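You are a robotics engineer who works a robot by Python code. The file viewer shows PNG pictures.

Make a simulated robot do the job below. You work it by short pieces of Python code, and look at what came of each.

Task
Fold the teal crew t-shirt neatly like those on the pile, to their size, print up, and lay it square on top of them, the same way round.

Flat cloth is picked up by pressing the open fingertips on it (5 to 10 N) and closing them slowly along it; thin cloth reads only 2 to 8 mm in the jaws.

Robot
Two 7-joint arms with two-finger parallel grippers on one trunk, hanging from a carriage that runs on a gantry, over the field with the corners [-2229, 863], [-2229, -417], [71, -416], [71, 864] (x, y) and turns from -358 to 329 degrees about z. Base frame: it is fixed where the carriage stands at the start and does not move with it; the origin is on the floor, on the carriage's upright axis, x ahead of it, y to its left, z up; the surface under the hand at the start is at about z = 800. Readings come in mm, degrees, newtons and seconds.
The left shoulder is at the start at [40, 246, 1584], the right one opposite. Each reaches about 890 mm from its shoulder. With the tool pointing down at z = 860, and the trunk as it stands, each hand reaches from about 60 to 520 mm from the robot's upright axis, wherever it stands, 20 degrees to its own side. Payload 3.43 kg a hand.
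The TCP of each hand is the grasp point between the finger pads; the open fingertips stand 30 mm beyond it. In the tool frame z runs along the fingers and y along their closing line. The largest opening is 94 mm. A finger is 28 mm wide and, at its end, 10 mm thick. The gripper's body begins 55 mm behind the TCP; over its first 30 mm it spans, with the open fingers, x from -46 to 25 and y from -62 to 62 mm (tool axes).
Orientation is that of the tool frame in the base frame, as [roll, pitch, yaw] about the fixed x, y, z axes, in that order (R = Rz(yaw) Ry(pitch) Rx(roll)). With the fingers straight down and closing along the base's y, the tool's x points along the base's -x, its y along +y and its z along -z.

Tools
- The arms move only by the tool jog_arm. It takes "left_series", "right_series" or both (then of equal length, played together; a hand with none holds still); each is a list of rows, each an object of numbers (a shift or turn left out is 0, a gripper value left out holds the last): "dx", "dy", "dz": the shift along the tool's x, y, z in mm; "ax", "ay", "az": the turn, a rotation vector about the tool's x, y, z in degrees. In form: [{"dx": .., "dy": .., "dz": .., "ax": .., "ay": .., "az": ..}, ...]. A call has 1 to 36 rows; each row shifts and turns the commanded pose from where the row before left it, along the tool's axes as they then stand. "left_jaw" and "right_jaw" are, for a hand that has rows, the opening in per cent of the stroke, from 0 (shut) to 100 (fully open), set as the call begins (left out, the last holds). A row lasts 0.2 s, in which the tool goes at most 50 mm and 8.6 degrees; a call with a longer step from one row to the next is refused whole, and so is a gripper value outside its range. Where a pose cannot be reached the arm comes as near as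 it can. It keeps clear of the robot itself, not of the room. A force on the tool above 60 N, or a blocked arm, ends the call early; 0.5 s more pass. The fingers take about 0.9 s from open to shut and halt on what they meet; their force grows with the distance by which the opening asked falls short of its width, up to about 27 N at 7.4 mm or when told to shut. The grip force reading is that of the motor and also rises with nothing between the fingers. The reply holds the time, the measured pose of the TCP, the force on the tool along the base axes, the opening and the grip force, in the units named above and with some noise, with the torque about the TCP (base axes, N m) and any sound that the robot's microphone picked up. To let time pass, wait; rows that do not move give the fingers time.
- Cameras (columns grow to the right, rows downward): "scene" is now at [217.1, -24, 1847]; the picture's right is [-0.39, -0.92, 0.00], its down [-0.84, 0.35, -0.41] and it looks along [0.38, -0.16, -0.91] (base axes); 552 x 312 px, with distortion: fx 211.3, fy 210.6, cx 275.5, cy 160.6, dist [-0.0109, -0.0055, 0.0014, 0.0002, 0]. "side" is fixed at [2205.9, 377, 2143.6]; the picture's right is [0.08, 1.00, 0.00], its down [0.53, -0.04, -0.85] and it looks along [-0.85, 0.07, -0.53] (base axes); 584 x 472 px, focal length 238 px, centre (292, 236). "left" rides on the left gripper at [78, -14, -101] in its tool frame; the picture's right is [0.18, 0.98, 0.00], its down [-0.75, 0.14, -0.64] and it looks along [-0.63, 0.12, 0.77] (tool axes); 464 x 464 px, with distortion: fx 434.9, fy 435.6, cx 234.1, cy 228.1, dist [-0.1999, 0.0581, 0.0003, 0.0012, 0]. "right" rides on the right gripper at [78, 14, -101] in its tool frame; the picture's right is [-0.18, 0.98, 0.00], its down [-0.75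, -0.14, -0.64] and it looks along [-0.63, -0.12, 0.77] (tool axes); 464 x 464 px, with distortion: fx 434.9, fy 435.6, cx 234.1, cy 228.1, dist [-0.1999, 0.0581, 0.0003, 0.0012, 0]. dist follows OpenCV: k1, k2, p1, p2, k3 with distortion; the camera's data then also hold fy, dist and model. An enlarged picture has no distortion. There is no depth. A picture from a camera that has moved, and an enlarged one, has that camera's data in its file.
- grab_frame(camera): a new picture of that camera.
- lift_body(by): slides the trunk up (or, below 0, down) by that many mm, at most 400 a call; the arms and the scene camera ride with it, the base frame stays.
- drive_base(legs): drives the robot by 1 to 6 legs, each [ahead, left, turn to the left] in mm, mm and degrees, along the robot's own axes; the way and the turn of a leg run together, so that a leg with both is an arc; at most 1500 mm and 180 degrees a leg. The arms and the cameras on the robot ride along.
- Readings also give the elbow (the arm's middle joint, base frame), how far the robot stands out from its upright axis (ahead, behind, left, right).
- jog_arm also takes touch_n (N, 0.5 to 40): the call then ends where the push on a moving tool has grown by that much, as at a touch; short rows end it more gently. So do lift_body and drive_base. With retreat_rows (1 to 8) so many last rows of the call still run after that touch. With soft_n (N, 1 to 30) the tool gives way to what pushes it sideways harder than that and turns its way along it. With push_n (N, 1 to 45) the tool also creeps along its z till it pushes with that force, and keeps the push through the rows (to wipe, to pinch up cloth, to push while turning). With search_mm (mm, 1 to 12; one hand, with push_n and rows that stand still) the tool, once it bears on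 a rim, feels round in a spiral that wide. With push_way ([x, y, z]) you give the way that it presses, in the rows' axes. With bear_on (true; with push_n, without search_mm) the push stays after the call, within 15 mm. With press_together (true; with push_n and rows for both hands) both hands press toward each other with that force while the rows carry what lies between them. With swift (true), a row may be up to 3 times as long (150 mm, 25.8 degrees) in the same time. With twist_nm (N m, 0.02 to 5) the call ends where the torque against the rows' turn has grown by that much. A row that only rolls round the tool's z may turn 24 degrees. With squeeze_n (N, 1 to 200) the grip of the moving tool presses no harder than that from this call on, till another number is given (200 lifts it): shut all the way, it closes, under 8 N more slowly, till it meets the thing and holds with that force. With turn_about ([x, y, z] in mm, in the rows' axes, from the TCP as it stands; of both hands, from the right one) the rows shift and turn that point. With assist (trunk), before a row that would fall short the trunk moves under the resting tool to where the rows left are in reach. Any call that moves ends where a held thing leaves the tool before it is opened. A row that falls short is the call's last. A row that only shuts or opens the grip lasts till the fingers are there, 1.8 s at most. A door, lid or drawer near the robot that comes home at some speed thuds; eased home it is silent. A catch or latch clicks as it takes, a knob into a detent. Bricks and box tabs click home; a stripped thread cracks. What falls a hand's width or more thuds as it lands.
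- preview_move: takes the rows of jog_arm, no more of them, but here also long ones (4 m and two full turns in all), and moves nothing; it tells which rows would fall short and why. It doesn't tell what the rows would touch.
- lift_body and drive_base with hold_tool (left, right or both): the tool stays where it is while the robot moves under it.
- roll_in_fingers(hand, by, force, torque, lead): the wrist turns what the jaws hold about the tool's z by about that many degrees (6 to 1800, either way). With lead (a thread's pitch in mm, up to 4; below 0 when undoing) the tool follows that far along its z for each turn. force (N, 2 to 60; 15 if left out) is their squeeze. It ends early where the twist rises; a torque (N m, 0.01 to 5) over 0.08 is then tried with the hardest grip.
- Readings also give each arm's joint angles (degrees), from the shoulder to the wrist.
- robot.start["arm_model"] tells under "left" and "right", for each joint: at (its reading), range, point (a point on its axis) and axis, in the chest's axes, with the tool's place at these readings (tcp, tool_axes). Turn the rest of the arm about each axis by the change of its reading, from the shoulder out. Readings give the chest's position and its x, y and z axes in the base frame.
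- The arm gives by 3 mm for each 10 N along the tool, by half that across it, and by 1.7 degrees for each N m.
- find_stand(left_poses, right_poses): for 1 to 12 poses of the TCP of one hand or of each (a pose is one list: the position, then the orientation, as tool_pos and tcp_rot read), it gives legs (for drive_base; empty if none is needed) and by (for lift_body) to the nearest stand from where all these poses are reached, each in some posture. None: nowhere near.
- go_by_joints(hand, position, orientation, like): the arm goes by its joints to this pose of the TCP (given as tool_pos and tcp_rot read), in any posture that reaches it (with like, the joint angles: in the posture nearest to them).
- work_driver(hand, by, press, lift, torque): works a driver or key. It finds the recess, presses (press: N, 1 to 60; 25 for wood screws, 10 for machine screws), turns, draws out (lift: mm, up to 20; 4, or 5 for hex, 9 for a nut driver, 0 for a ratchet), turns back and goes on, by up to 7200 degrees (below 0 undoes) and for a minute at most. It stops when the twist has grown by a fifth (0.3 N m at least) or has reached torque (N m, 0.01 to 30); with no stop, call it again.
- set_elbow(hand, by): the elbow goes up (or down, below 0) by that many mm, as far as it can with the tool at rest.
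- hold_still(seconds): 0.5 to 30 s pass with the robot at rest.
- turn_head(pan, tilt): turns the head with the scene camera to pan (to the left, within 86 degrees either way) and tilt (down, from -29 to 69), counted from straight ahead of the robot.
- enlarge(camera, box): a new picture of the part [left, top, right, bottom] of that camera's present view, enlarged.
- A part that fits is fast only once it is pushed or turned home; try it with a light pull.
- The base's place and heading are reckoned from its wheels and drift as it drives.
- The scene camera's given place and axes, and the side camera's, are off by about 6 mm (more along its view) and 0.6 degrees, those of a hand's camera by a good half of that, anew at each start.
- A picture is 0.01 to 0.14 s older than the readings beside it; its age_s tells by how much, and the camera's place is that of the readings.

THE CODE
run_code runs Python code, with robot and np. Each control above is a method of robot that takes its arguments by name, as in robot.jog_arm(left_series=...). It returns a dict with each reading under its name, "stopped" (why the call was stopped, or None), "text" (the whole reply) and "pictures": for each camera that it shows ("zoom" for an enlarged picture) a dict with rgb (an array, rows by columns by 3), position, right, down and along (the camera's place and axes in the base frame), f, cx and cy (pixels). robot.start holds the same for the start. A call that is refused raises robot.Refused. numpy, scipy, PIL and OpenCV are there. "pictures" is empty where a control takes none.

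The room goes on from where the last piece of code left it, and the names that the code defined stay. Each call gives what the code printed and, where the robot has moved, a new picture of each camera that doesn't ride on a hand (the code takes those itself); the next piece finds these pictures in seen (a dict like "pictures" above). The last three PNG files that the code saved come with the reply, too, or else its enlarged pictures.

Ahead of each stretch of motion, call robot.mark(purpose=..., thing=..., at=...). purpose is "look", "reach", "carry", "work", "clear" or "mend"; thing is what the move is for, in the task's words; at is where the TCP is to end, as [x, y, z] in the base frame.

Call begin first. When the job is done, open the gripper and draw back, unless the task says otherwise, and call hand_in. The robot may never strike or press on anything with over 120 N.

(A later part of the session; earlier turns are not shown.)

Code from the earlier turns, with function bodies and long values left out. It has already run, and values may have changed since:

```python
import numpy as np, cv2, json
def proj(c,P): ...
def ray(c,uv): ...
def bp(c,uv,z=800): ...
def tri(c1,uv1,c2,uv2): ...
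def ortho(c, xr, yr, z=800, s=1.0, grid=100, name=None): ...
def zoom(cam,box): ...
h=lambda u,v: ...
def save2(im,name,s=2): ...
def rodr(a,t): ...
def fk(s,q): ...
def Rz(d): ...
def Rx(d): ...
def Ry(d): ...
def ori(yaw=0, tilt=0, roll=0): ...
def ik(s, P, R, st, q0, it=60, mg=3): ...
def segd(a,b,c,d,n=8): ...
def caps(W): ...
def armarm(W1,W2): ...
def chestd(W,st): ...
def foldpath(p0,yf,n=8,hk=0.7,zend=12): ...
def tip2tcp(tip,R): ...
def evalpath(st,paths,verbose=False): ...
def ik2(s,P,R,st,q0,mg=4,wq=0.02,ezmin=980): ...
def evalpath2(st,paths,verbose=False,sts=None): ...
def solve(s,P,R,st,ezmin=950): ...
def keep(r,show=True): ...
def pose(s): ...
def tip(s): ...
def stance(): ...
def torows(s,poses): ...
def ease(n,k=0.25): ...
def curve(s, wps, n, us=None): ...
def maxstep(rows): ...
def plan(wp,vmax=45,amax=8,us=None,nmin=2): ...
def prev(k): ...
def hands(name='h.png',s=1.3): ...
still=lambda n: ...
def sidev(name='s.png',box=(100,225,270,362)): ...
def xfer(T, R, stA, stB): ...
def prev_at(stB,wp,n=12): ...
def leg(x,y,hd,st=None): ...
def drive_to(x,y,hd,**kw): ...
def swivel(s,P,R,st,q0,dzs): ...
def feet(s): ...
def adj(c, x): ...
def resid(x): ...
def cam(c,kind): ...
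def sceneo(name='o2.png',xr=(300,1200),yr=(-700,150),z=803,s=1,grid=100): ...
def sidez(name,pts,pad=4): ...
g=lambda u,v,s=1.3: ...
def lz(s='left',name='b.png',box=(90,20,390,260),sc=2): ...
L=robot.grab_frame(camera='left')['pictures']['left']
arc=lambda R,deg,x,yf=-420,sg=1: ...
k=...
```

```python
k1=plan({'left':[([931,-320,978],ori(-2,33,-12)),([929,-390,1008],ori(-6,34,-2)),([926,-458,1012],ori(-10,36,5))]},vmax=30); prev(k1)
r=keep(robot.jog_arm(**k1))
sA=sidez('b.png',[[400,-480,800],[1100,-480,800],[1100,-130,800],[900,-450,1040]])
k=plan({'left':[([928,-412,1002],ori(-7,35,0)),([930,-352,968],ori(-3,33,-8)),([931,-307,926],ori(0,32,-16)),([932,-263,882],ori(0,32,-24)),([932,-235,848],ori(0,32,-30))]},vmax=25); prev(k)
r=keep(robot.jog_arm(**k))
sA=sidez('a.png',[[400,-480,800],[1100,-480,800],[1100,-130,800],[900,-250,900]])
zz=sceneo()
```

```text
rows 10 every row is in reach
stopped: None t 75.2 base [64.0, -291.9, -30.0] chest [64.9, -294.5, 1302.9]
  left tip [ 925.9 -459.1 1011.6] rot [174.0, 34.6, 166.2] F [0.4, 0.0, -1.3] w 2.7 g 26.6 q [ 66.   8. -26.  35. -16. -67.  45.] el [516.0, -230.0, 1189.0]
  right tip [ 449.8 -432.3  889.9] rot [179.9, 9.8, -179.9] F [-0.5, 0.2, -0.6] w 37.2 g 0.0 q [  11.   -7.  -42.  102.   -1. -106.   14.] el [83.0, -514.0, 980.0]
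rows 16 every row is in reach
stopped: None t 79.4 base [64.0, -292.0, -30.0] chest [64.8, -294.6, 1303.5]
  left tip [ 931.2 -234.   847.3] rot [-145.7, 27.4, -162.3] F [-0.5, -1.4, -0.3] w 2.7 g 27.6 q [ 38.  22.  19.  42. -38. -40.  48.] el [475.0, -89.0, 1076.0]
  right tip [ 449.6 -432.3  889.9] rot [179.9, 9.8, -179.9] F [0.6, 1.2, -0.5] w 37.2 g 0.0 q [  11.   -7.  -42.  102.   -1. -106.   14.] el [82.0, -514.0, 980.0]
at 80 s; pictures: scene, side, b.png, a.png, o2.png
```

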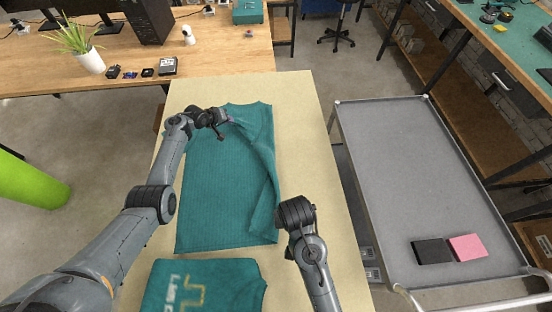

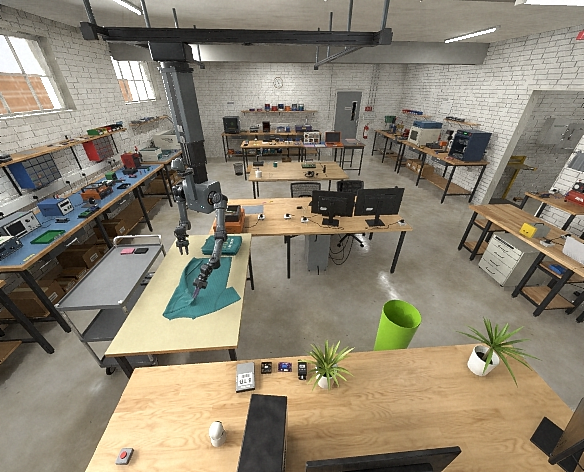

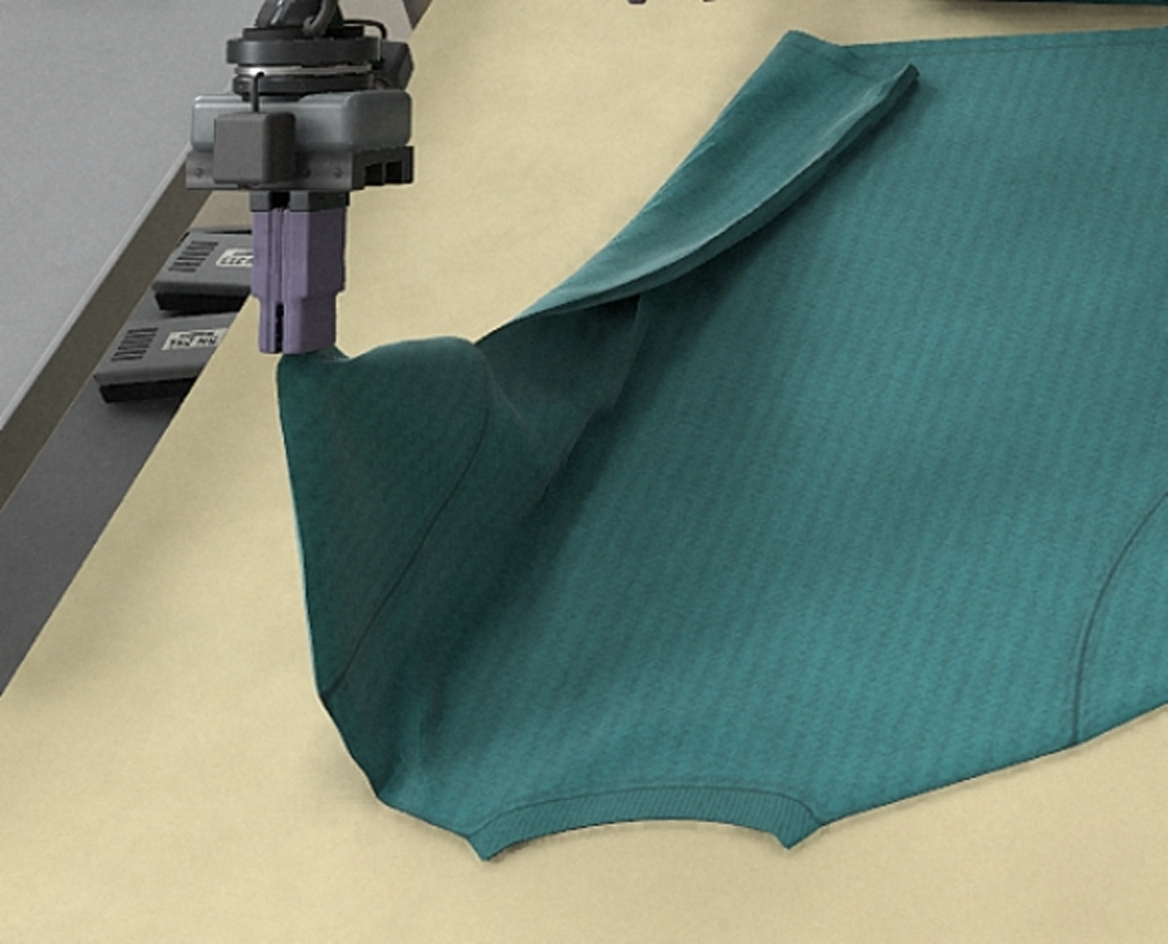

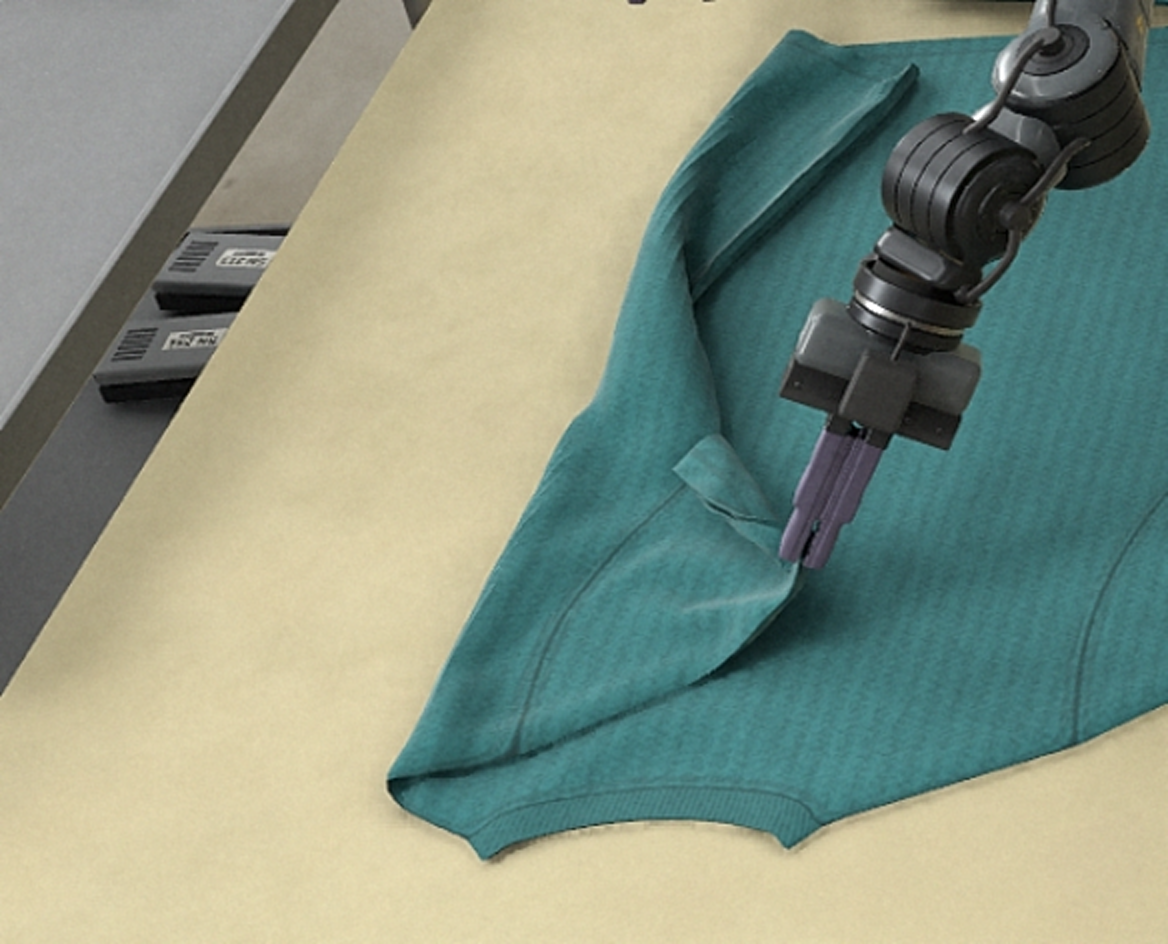

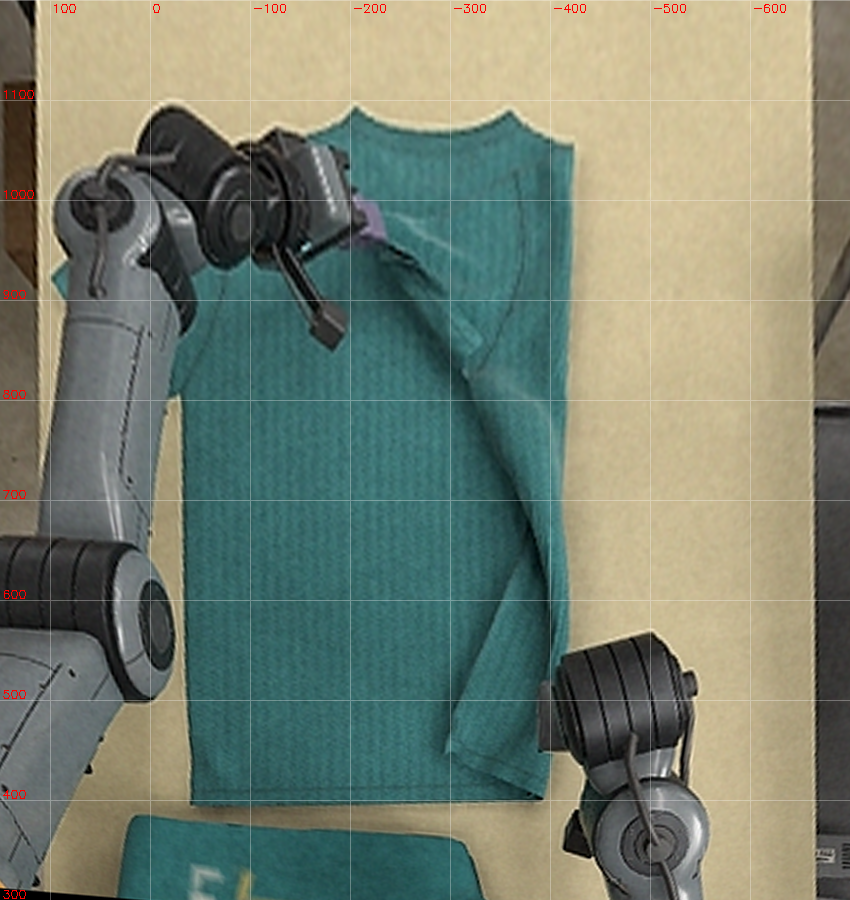

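```python
k=plan({'left':[([930,-211,823],ori(0,32,-32))],'right':[([458,-410,862],ori(0,3))]},vmax=15); prev(k)
r=keep(robot.jog_arm(**k))
robot.mark(purpose='mend',thing='teal crew t-shirt (right hem corner crept forward)',at=[460,-305,838])
st=stance()
r=keep(drive_to(st[0]+1,st[1]+102,st[3],hold_tool='left'))
Rr=robot.grab_frame(camera='right')['pictures']['right']; save2(Rr['rgb'][::-1,::-1].copy(),'b.png',2)
sA=sidez('a.png',[[380,-430,800],[700,-430,800],[700,-230,800],[380,-250,900]])
zz=sceneo()
```

```text
rows 3 right hand would fall short: row 2, 3 (row 2: the arm would meet the robot's body; short by 15.0 mm and 3.0 degrees; another posture of the arm reaches the last pose; with assist the robot looks for a place from which the rows are in reach)
stopped: None t 80.5 base [64.0, -291.9, -30.0] chest [64.8, -294.4, 1303.5]
  left tip [ 930.9 -217.8  831.3] rot [-144.3, 26.9, -162.1] F [-0.4, -0.5, 0.2] w 2.7 g 27.3 q [ 39.  24.  20.  36. -38. -36.  46.] el [480.0, -81.0, 1083.0]
  right tip [ 451.8 -425.4  881.5] rot [179.7, 7.8, -179.9] F [-0.9, 0.5, -1.0] w 37.2 g 0.0 q [  11.   -9.  -42.  100.   -1. -106.   14.] el [89.0, -509.0, 983.0]
stopped: None t 83.7 base [66.5, -191.4, -29.8] chest [65.9, -192.4, 1303.5]
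  left tip [ 930.8 -218.6  831.1] rot [-144.4, 26.9, -162.2] F [-0.9, 0.0, -0.7] w 2.7 g 26.9 q [ 43.  16.  13.  34. -28. -36.  45.] el [484.0, -34.0, 1088.0]
  right tip [ 453.1 -323.4  881.6] rot [179.7, 7.8, -179.9] F [0.9, 0.8, 0.4] w 37.2 g 0.1 q [  11.   -9.  -42.  100.   -1. -106.   14.] el [90.0, -407.0, 983.0]
at 84 s; pictures: scene, side, b.png, a.png, o2.png
```

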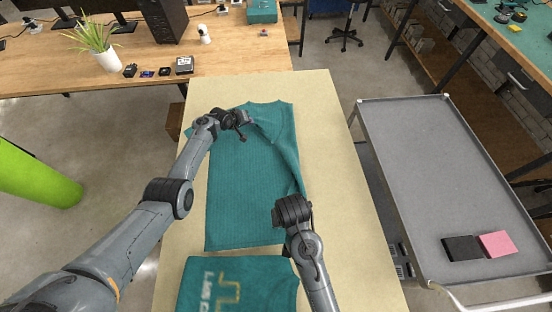

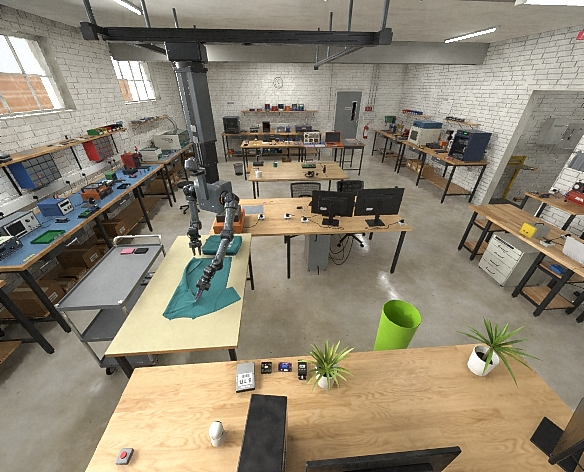

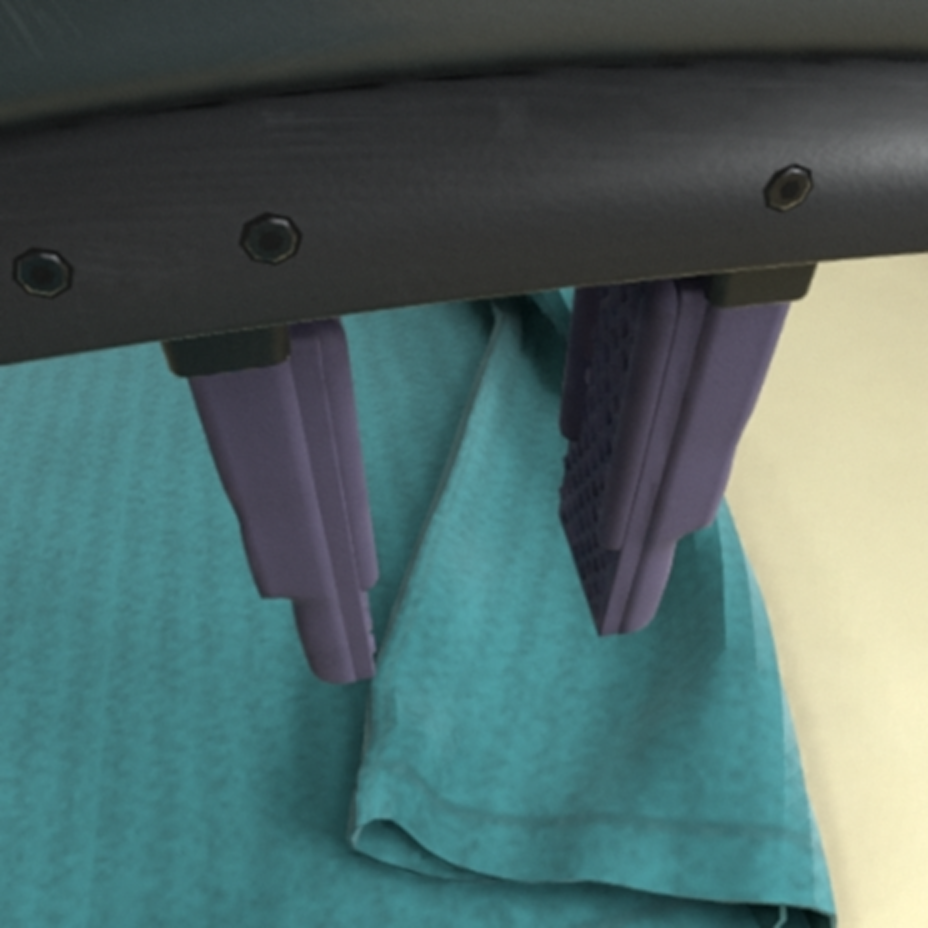

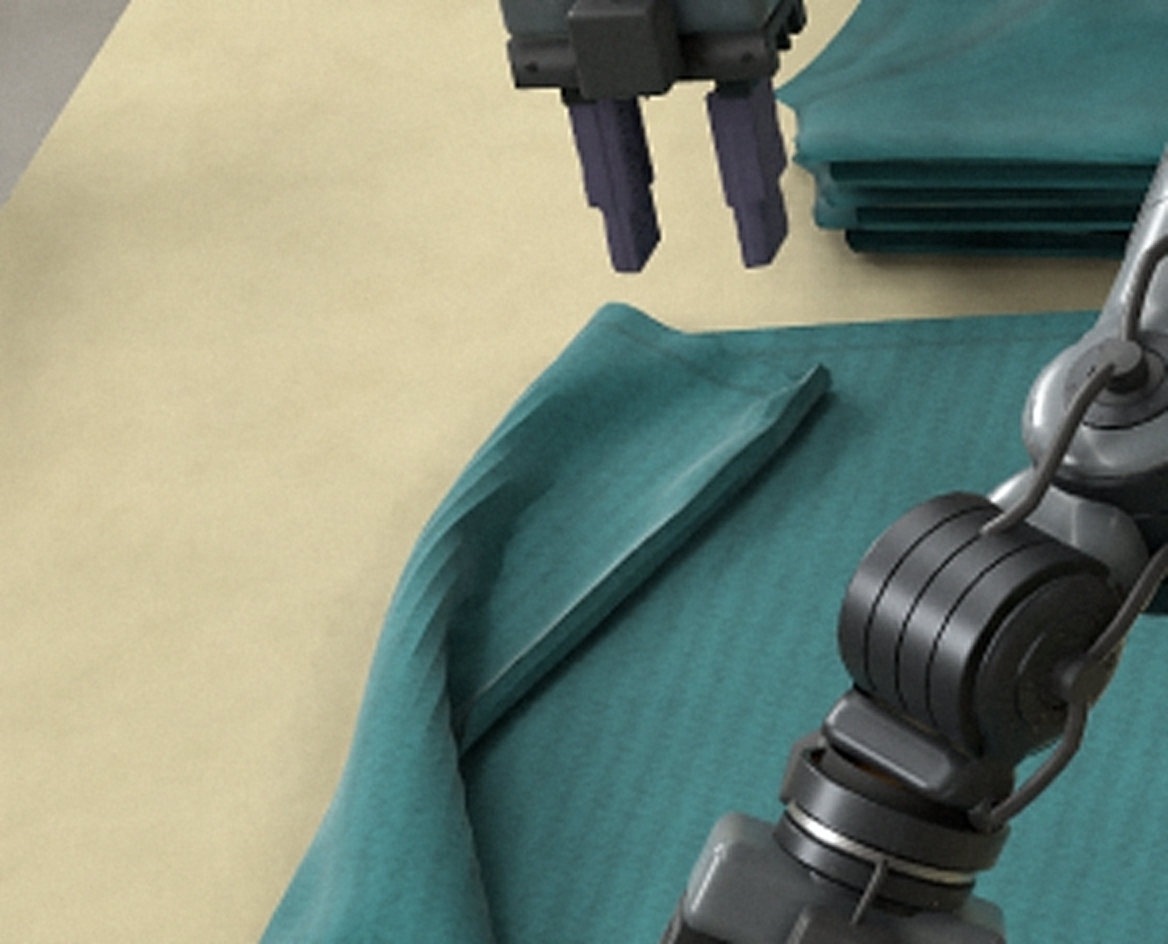

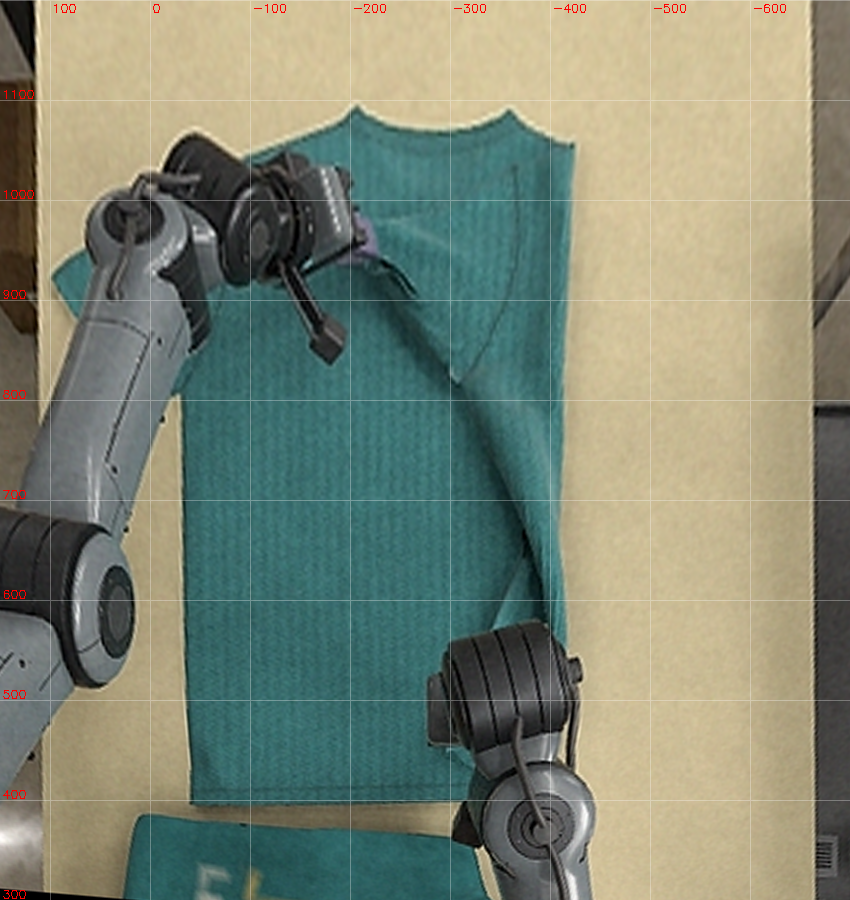

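```python
fl=lambda u,v,s=2:(463-((u+.5)/s-.5),463-((v+.5)/s-.5))
for n,ur,us_ in [('cornertop',(375,820),(821,365)),('cornerlow',(350,845),(830,385)),('edge far',(498,303),(462,735))]:
    P_,e=tri(Rr,fl(*ur),sA,h(*us_)); print(n,P_.round(1),round(e,1))
ortho(Rr,(400,560),(-420,-260),z=810,s=5,grid=10,name='o1.png')
Rh=ori(-12,5)
k=plan({'right':[([458,-314,840],Rh),([464,-310,808],Rh)]},vmax=20); prev(k)
```

```text
cornertop [ 445.4 -298.6  818.7] 6.3
cornerlow [ 445.7 -294.2  809.3] 1.2
edge far [ 651.8 -373.6  815.1] 0.7
rows 8 right hand would fall short: row 7 (row 7: the arm would meet the robot's body; short by 16.0 mm and 0.0 degrees; another posture of the arm reaches the last pose; with assist the robot looks for a place from which the rows are in reach)
at 84 s; pictures: scene, side, o1.png
```

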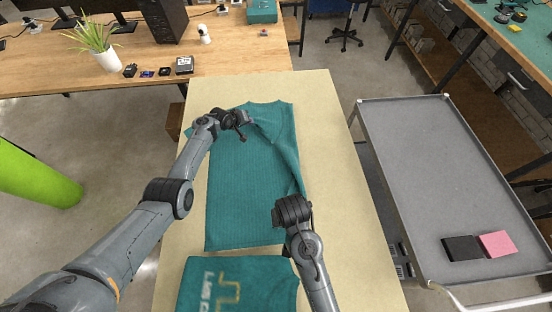

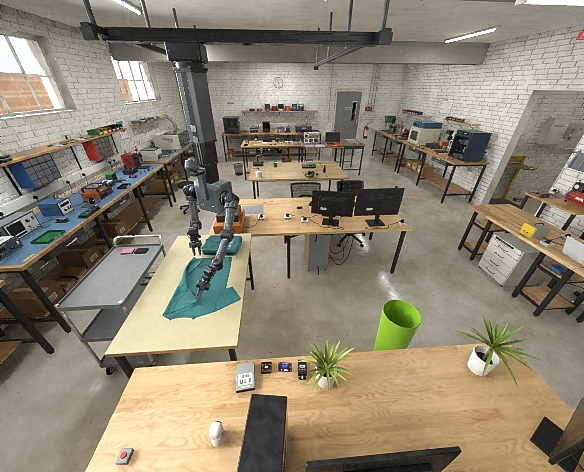

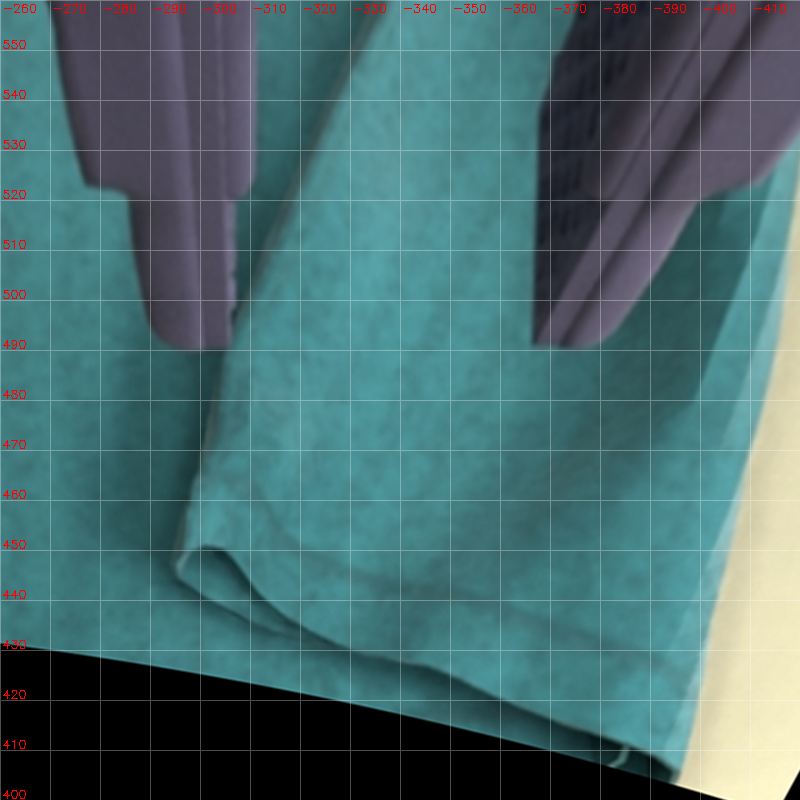

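```python
def ok(k,quiet=False):
    t=robot.preview_move(**k)['text']
    if not quiet: print('rows',len(next(iter(k.values()))),t[:230])
    return t.startswith('every row is in reach')
for tl_ in (0,-4,-8):
    Rh=ori(-10,tl_)
    k=plan({'right':[([452,-319,838],ori(-6,tl_/2+2)),([463,-310,807],Rh)]},vmax=20); print(tl_,end=' '); ok(k)
```

```text
0 rows 6 right hand would fall short: row 3, 4, 5, 6 (row 3: the arm would meet the robot's body; short by 8.0 mm and 1.0 degrees; another posture of the arm reaches the last pose; with assist the robot looks for a place from which the row
-4 rows 6 right hand would fall short: row 2, 3, 4, 5, 6 (row 2: the arm would meet the robot's body; short by 13.0 mm and 3.0 degrees; another posture of the arm reaches the last pose; with assist the robot looks for a place from which the
-8 rows 6 right hand would fall short: row 1, 2, 3, 4, 5, 6 (row 1: the arm would meet the robot's body; short by 5.0 mm and 1.0 degrees; another posture of the arm reaches the last pose; with assist the robot looks for a place from which t
at 84 s; pictures: scene, side
```

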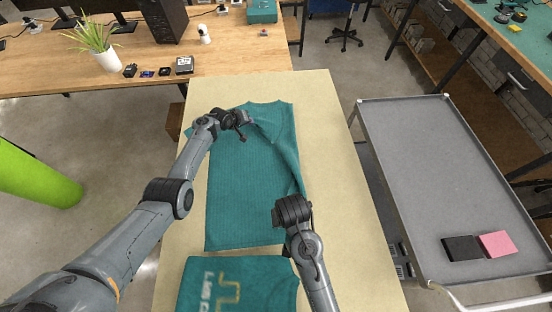

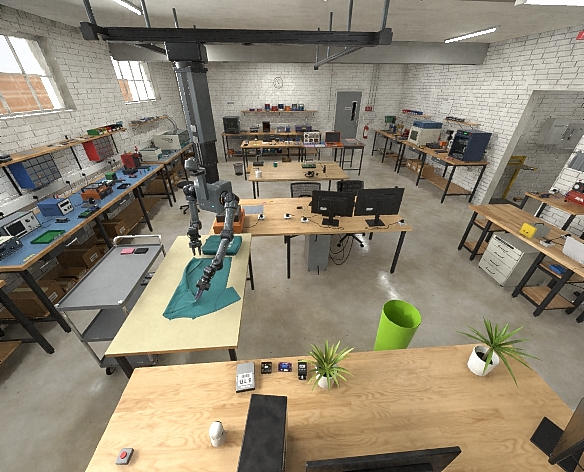

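```python
for tl_ in (10,13,16):
    Rh=ori(-10,tl_); dzc=14*np.sin(np.radians(tl_))
    k=plan({'right':[([457,-316,842],ori(-6,tl_)),([464,-310.5,806.3+dzc],Rh)]},vmax=20); print(tl_,end=' ')
    if ok(k): break
else: k=None
if k:
    r=keep(robot.jog_arm(**k,right_jaw=36)); print(feet('right'))
    lz('right',box=(70,20,370,260))
    sA=sidez('a.png',[[380,-430,800],[600,-430,800],[600,-230,800],[380,-250,900]])
```

```text
10 rows 5 every row is in reach
stopped: None t 85.8 base [66.5, -191.3, -29.8] chest [65.9, -192.3, 1303.5]
  left tip [ 930.9 -218.3  831.1] rot [-144.4, 26.9, -162.2] F [-1.2, -0.3, -0.5] w 2.7 g 26.9 q [ 43.  16.  13.  34. -28. -36.  45.] el [484.0, -33.0, 1088.0]
  right tip [ 463.8 -310.8  808.6] rot [180.0, 10.2, 170.0] F [-0.5, -0.1, 1.3] w 33.5 g 0.7 q [ 12.  -6. -49.  90.   4. -93.  25.] el [85.0, -420.0, 981.0]
[array([ 447.4, -324.9,  806.1]), array([ 474.5, -329.7,  811.1]), array([ 453.2, -291.9,  806.1]), array([ 480.3, -296.7,  811.1])]
at 86 s; pictures: scene, side, b.png, a.png
```

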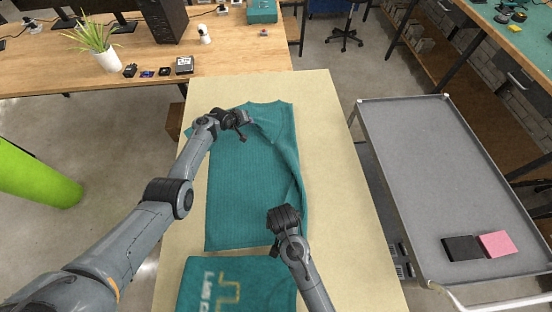

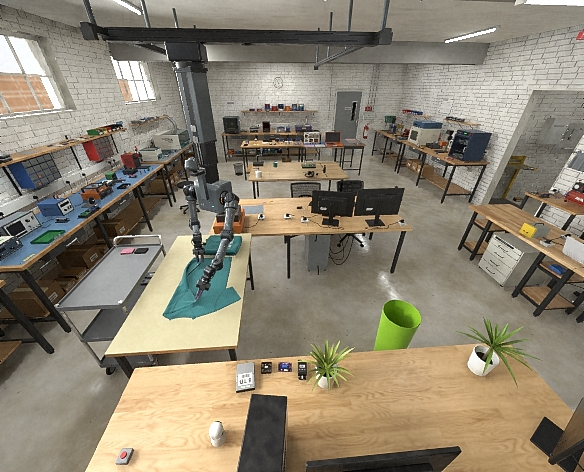

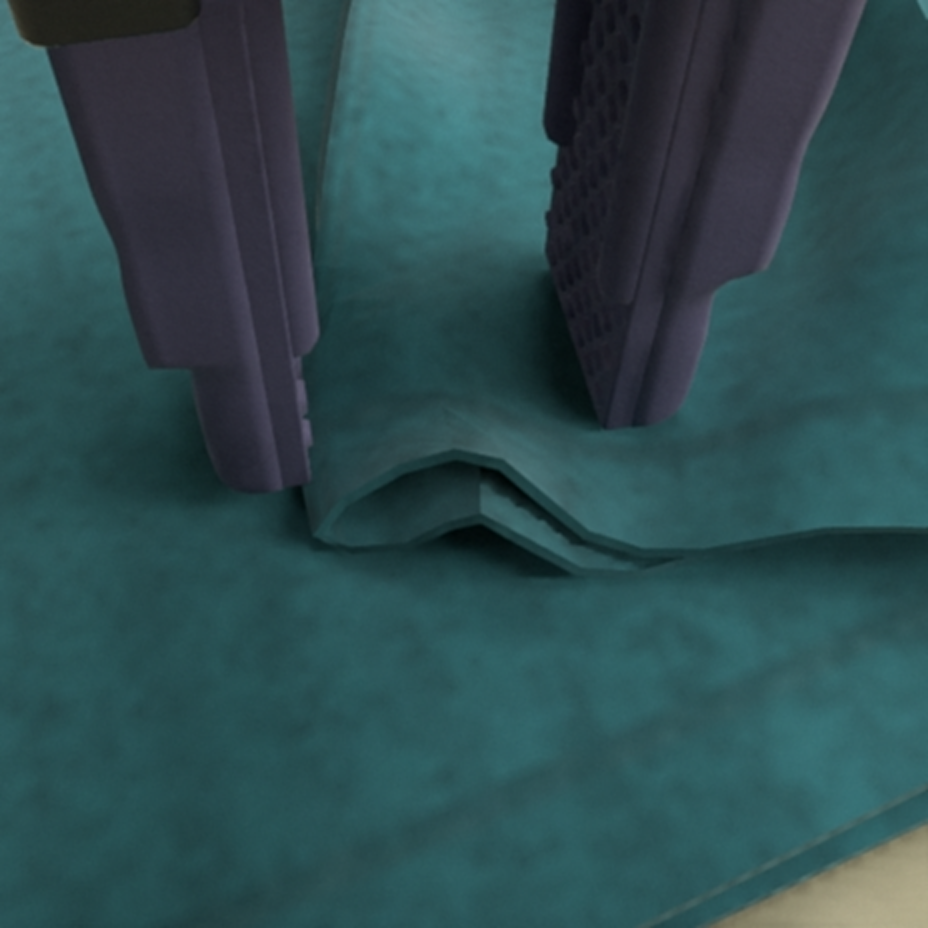

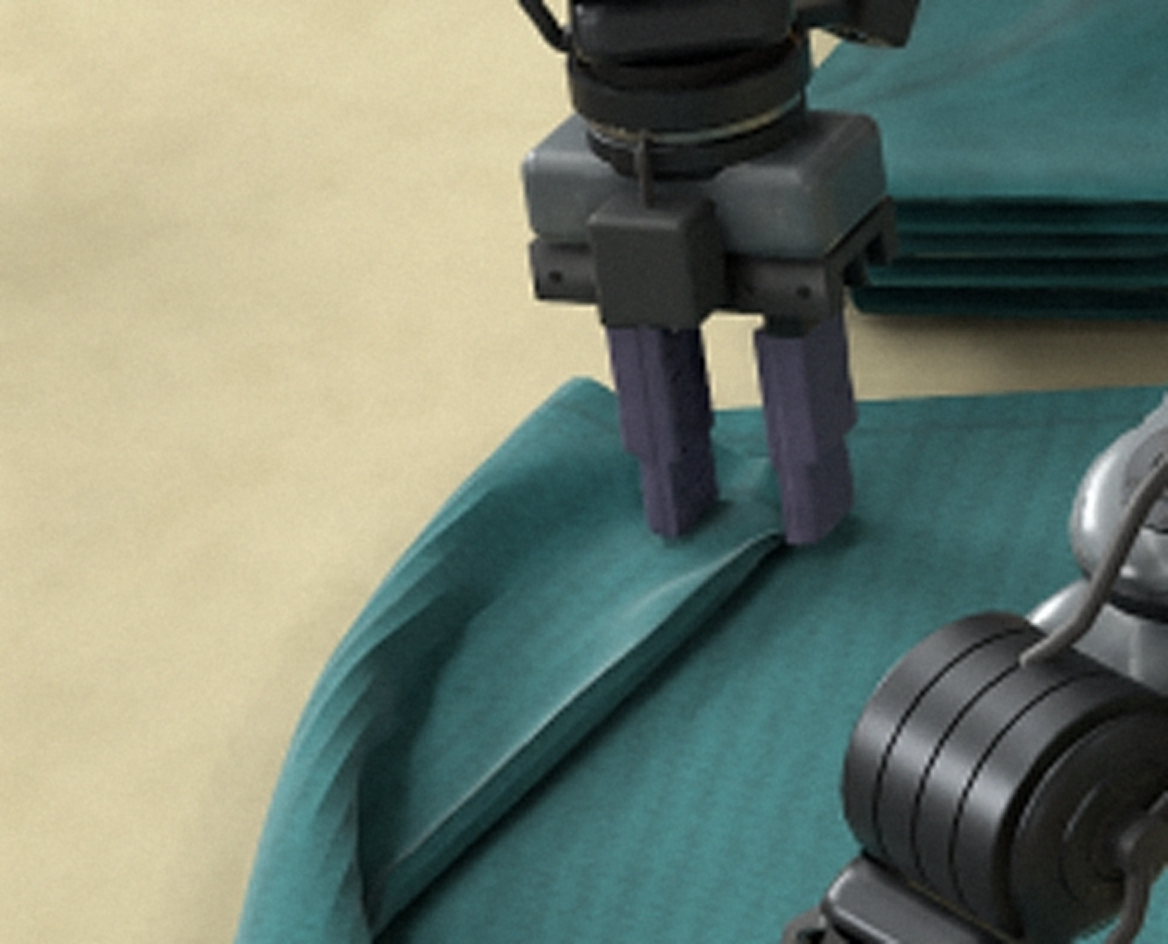

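```python
n=10
r=keep(robot.jog_arm(right_series=[{'dy':-6/n}]*n,right_jaw=0,squeeze_n=7))
lz('right',name='c.png',box=(70,20,370,260),sc=1.2)
k=plan({'right':[([452,-335,828],ori(-8,10)),([428,-375,848],ori(-3,9)),([414,-392,850],ori(0,8))]},vmax=15)
k={a:still(2)+b for a,b in k.items()}
if ok(k):
    r=keep(robot.jog_arm(**k,right_jaw=0,squeeze_n=25))
Rr=robot.grab_frame(camera='right')['pictures']['right']; save2(Rr['rgb'][::-1,::-1].copy(),'b.png',1.6)
zz=sceneo()
```

```text
stopped: None t 90.4 base [66.5, -191.3, -29.8] chest [66.0, -192.3, 1303.5]
  left tip [ 931.  -218.2  831.2] rot [-144.4, 26.9, -162.2] F [-0.7, -0.4, -0.4] w 2.7 g 27.1 q [ 43.  16.  13.  34. -28. -36.  45.] el [484.0, -33.0, 1088.0]
  right tip [ 463.6 -315.8  809. ] rot [-179.9, 10.0, 170.0] F [-1.3, 1.3, 2.6] w 4.8 g 8.6 q [ 12.  -6. -48.  90.   4. -93.  25.] el [84.0, -421.0, 980.0]
rows 11 every row is in reach
stopped: None t 93.3 base [66.5, -191.3, -29.8] chest [66.0, -192.3, 1303.5]
  left tip [ 930.9 -218.3  831.1] rot [-144.4, 26.9, -162.2] F [-0.9, 0.3, 0.7] w 2.7 g 27.7 q [ 43.  16.  13.  34. -28. -36.  45.] el [484.0, -33.0, 1088.0]
  right tip [ 413.1 -392.6  849.5] rot [-180.0, 8.0, 179.9] F [2.9, 1.9, -0.4] w 4.1 g 26.8 q [   3.   -4.  -32.  106.   -9. -103.   10.] el [35.0, -414.0, 968.0]
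at 94 s; pictures: scene, side, c.png, b.png, o2.png
```

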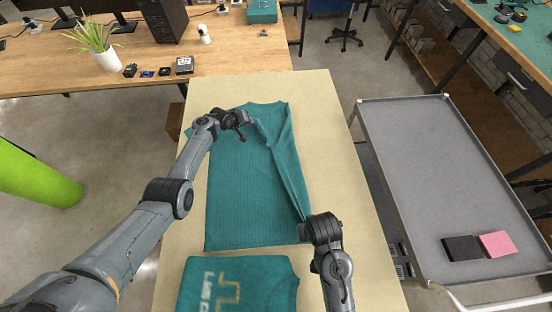

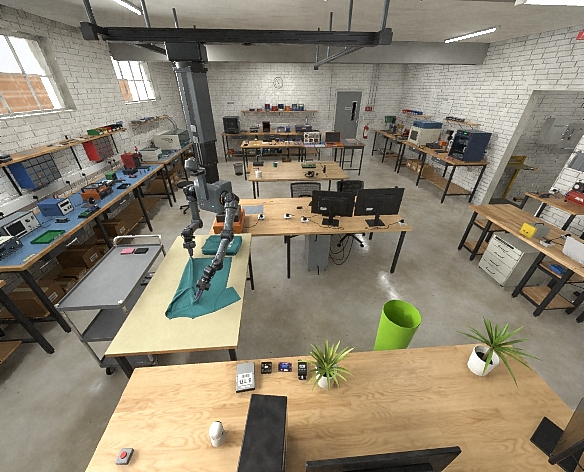

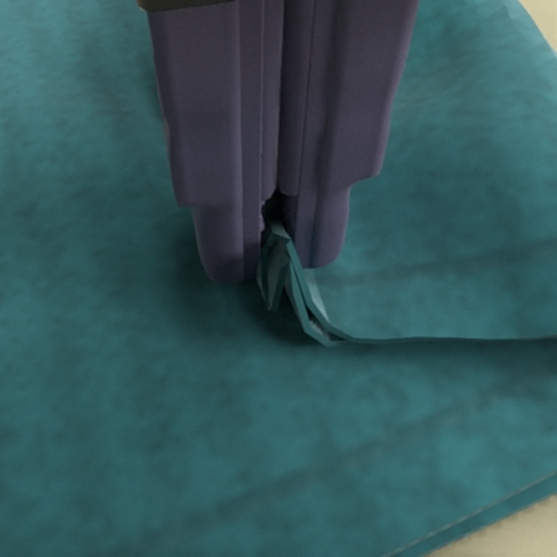

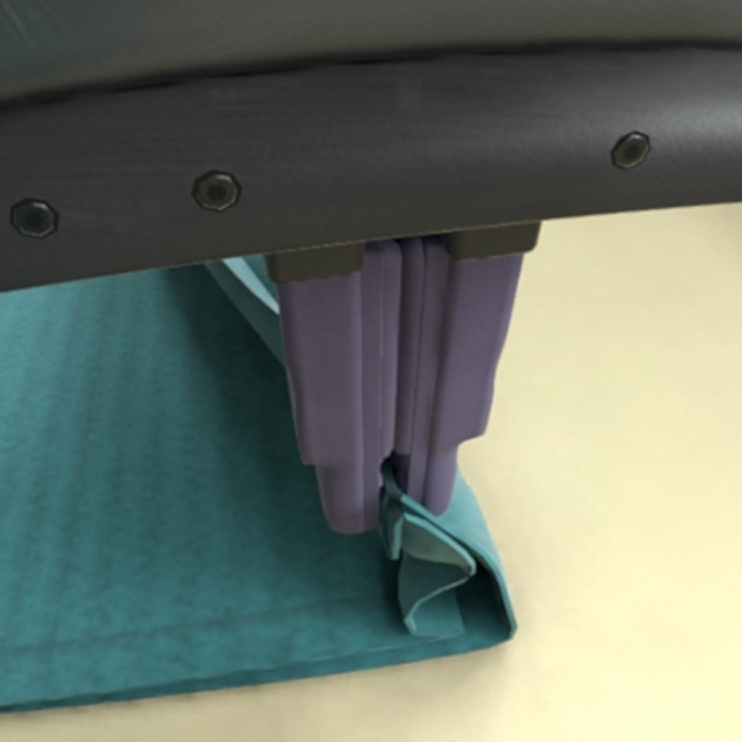

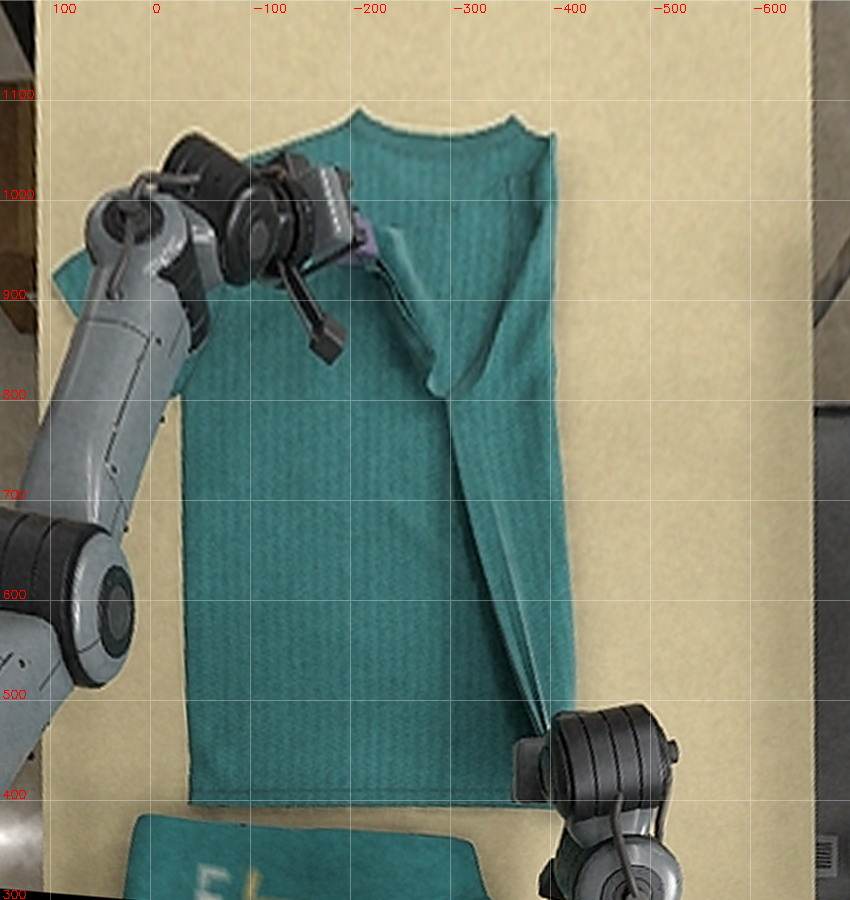

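```python
sA=sidez('a.png',[[400,-480,800],[1100,-480,800],[1100,-130,800],[400,-250,900]])
print(seen['scene']['rgb'].shape)
z_=zoom('scene',[235,90,315,200]); save2(z_['rgb'],'b.png',2.5)
```

```text
(312, 552, 3)
at 94 s; pictures: a.png, b.png
```

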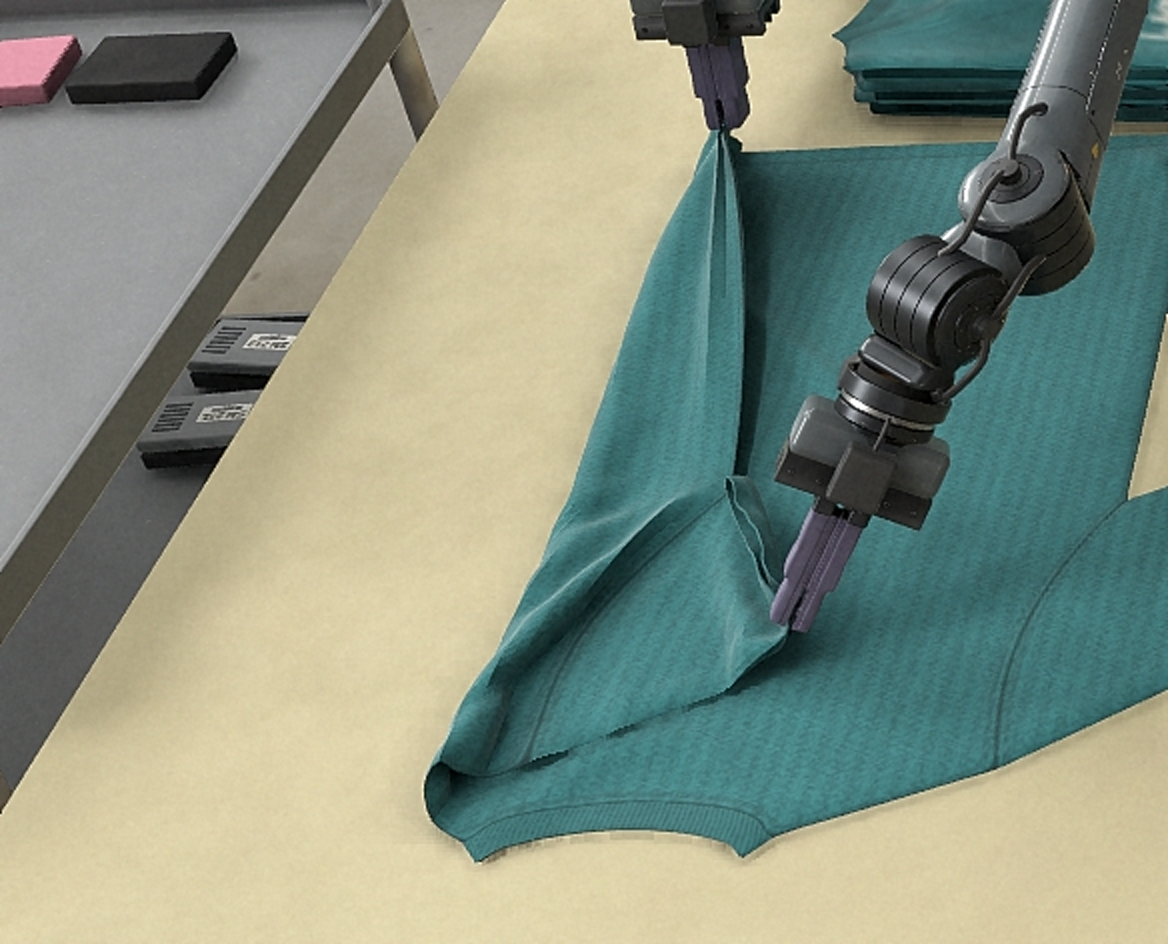

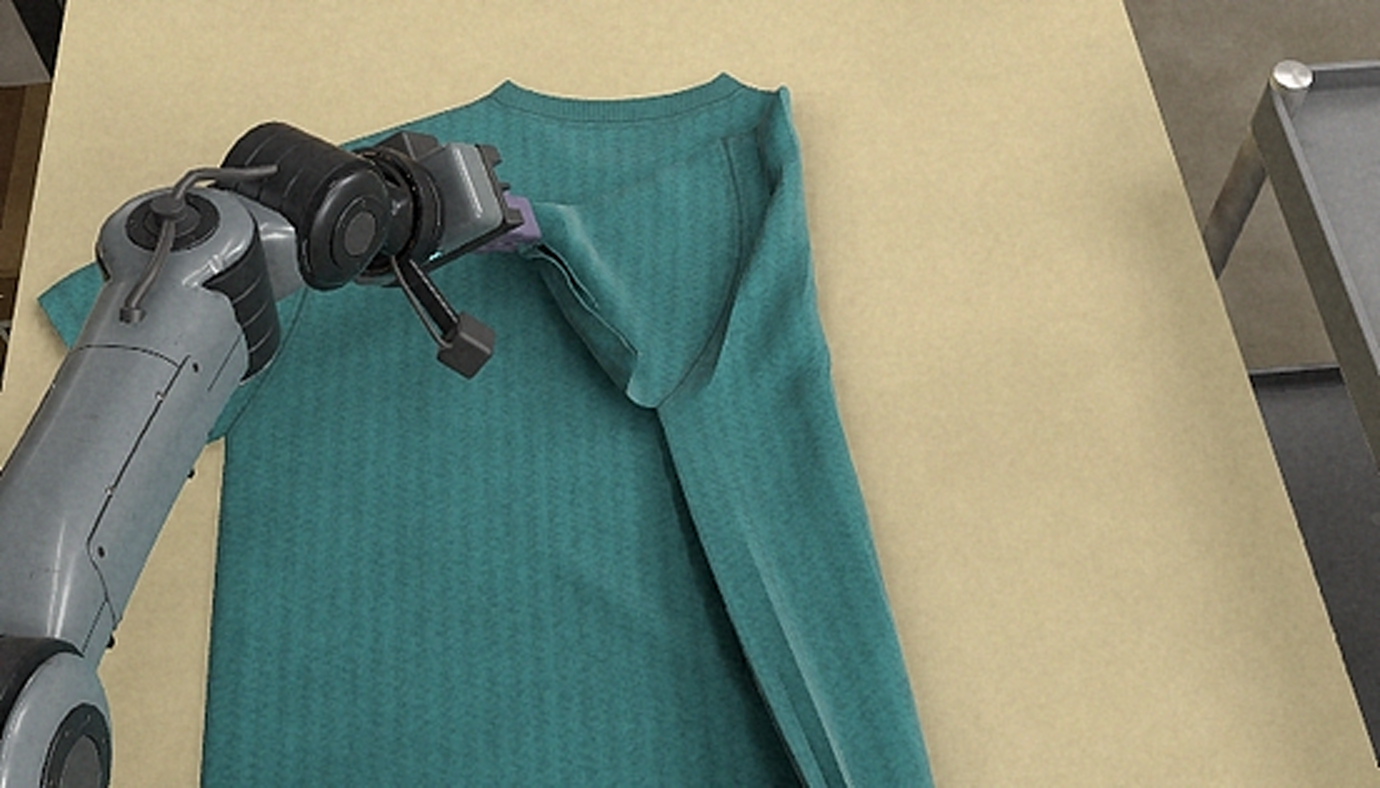

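```python
k=plan({'right':[([418,-372,832],ori(0,9)),([418,-349,814],ori(0,10))]},vmax=12)
if ok(k):
    r=keep(robot.jog_arm(**k))
Rr=robot.grab_frame(camera='right')['pictures']['right']; ortho(Rr,(360,500),(-460,-280),z=806,s=4,grid=10,name='o1.png')
sA=sidez('a.png',[[400,-480,800],[1100,-480,800],[1100,-130,800],[400,-250,900]])
zz=sceneo()
```

```text
rows 6 every row is in reach
stopped: None t 95.2 base [66.5, -191.4, -29.8] chest [65.9, -192.4, 1303.5]
  left tip [ 930.9 -218.5  831.1] rot [-144.4, 26.9, -162.2] F [-0.9, 0.2, 0.4] w 2.7 g 26.8 q [ 43.  16.  13.  34. -28. -36.  45.] el [484.0, -33.0, 1088.0]
  right tip [ 418.7 -349.4  814.2] rot [-179.9, 9.9, -180.0] F [-0.2, 0.5, 1.2] w 3.9 g 27.0 q [  4.  -2. -40. 101.  -7. -95.  17.] el [32.0, -423.0, 968.0]
at 96 s; pictures: scene, side, o1.png, a.png, o2.png
```

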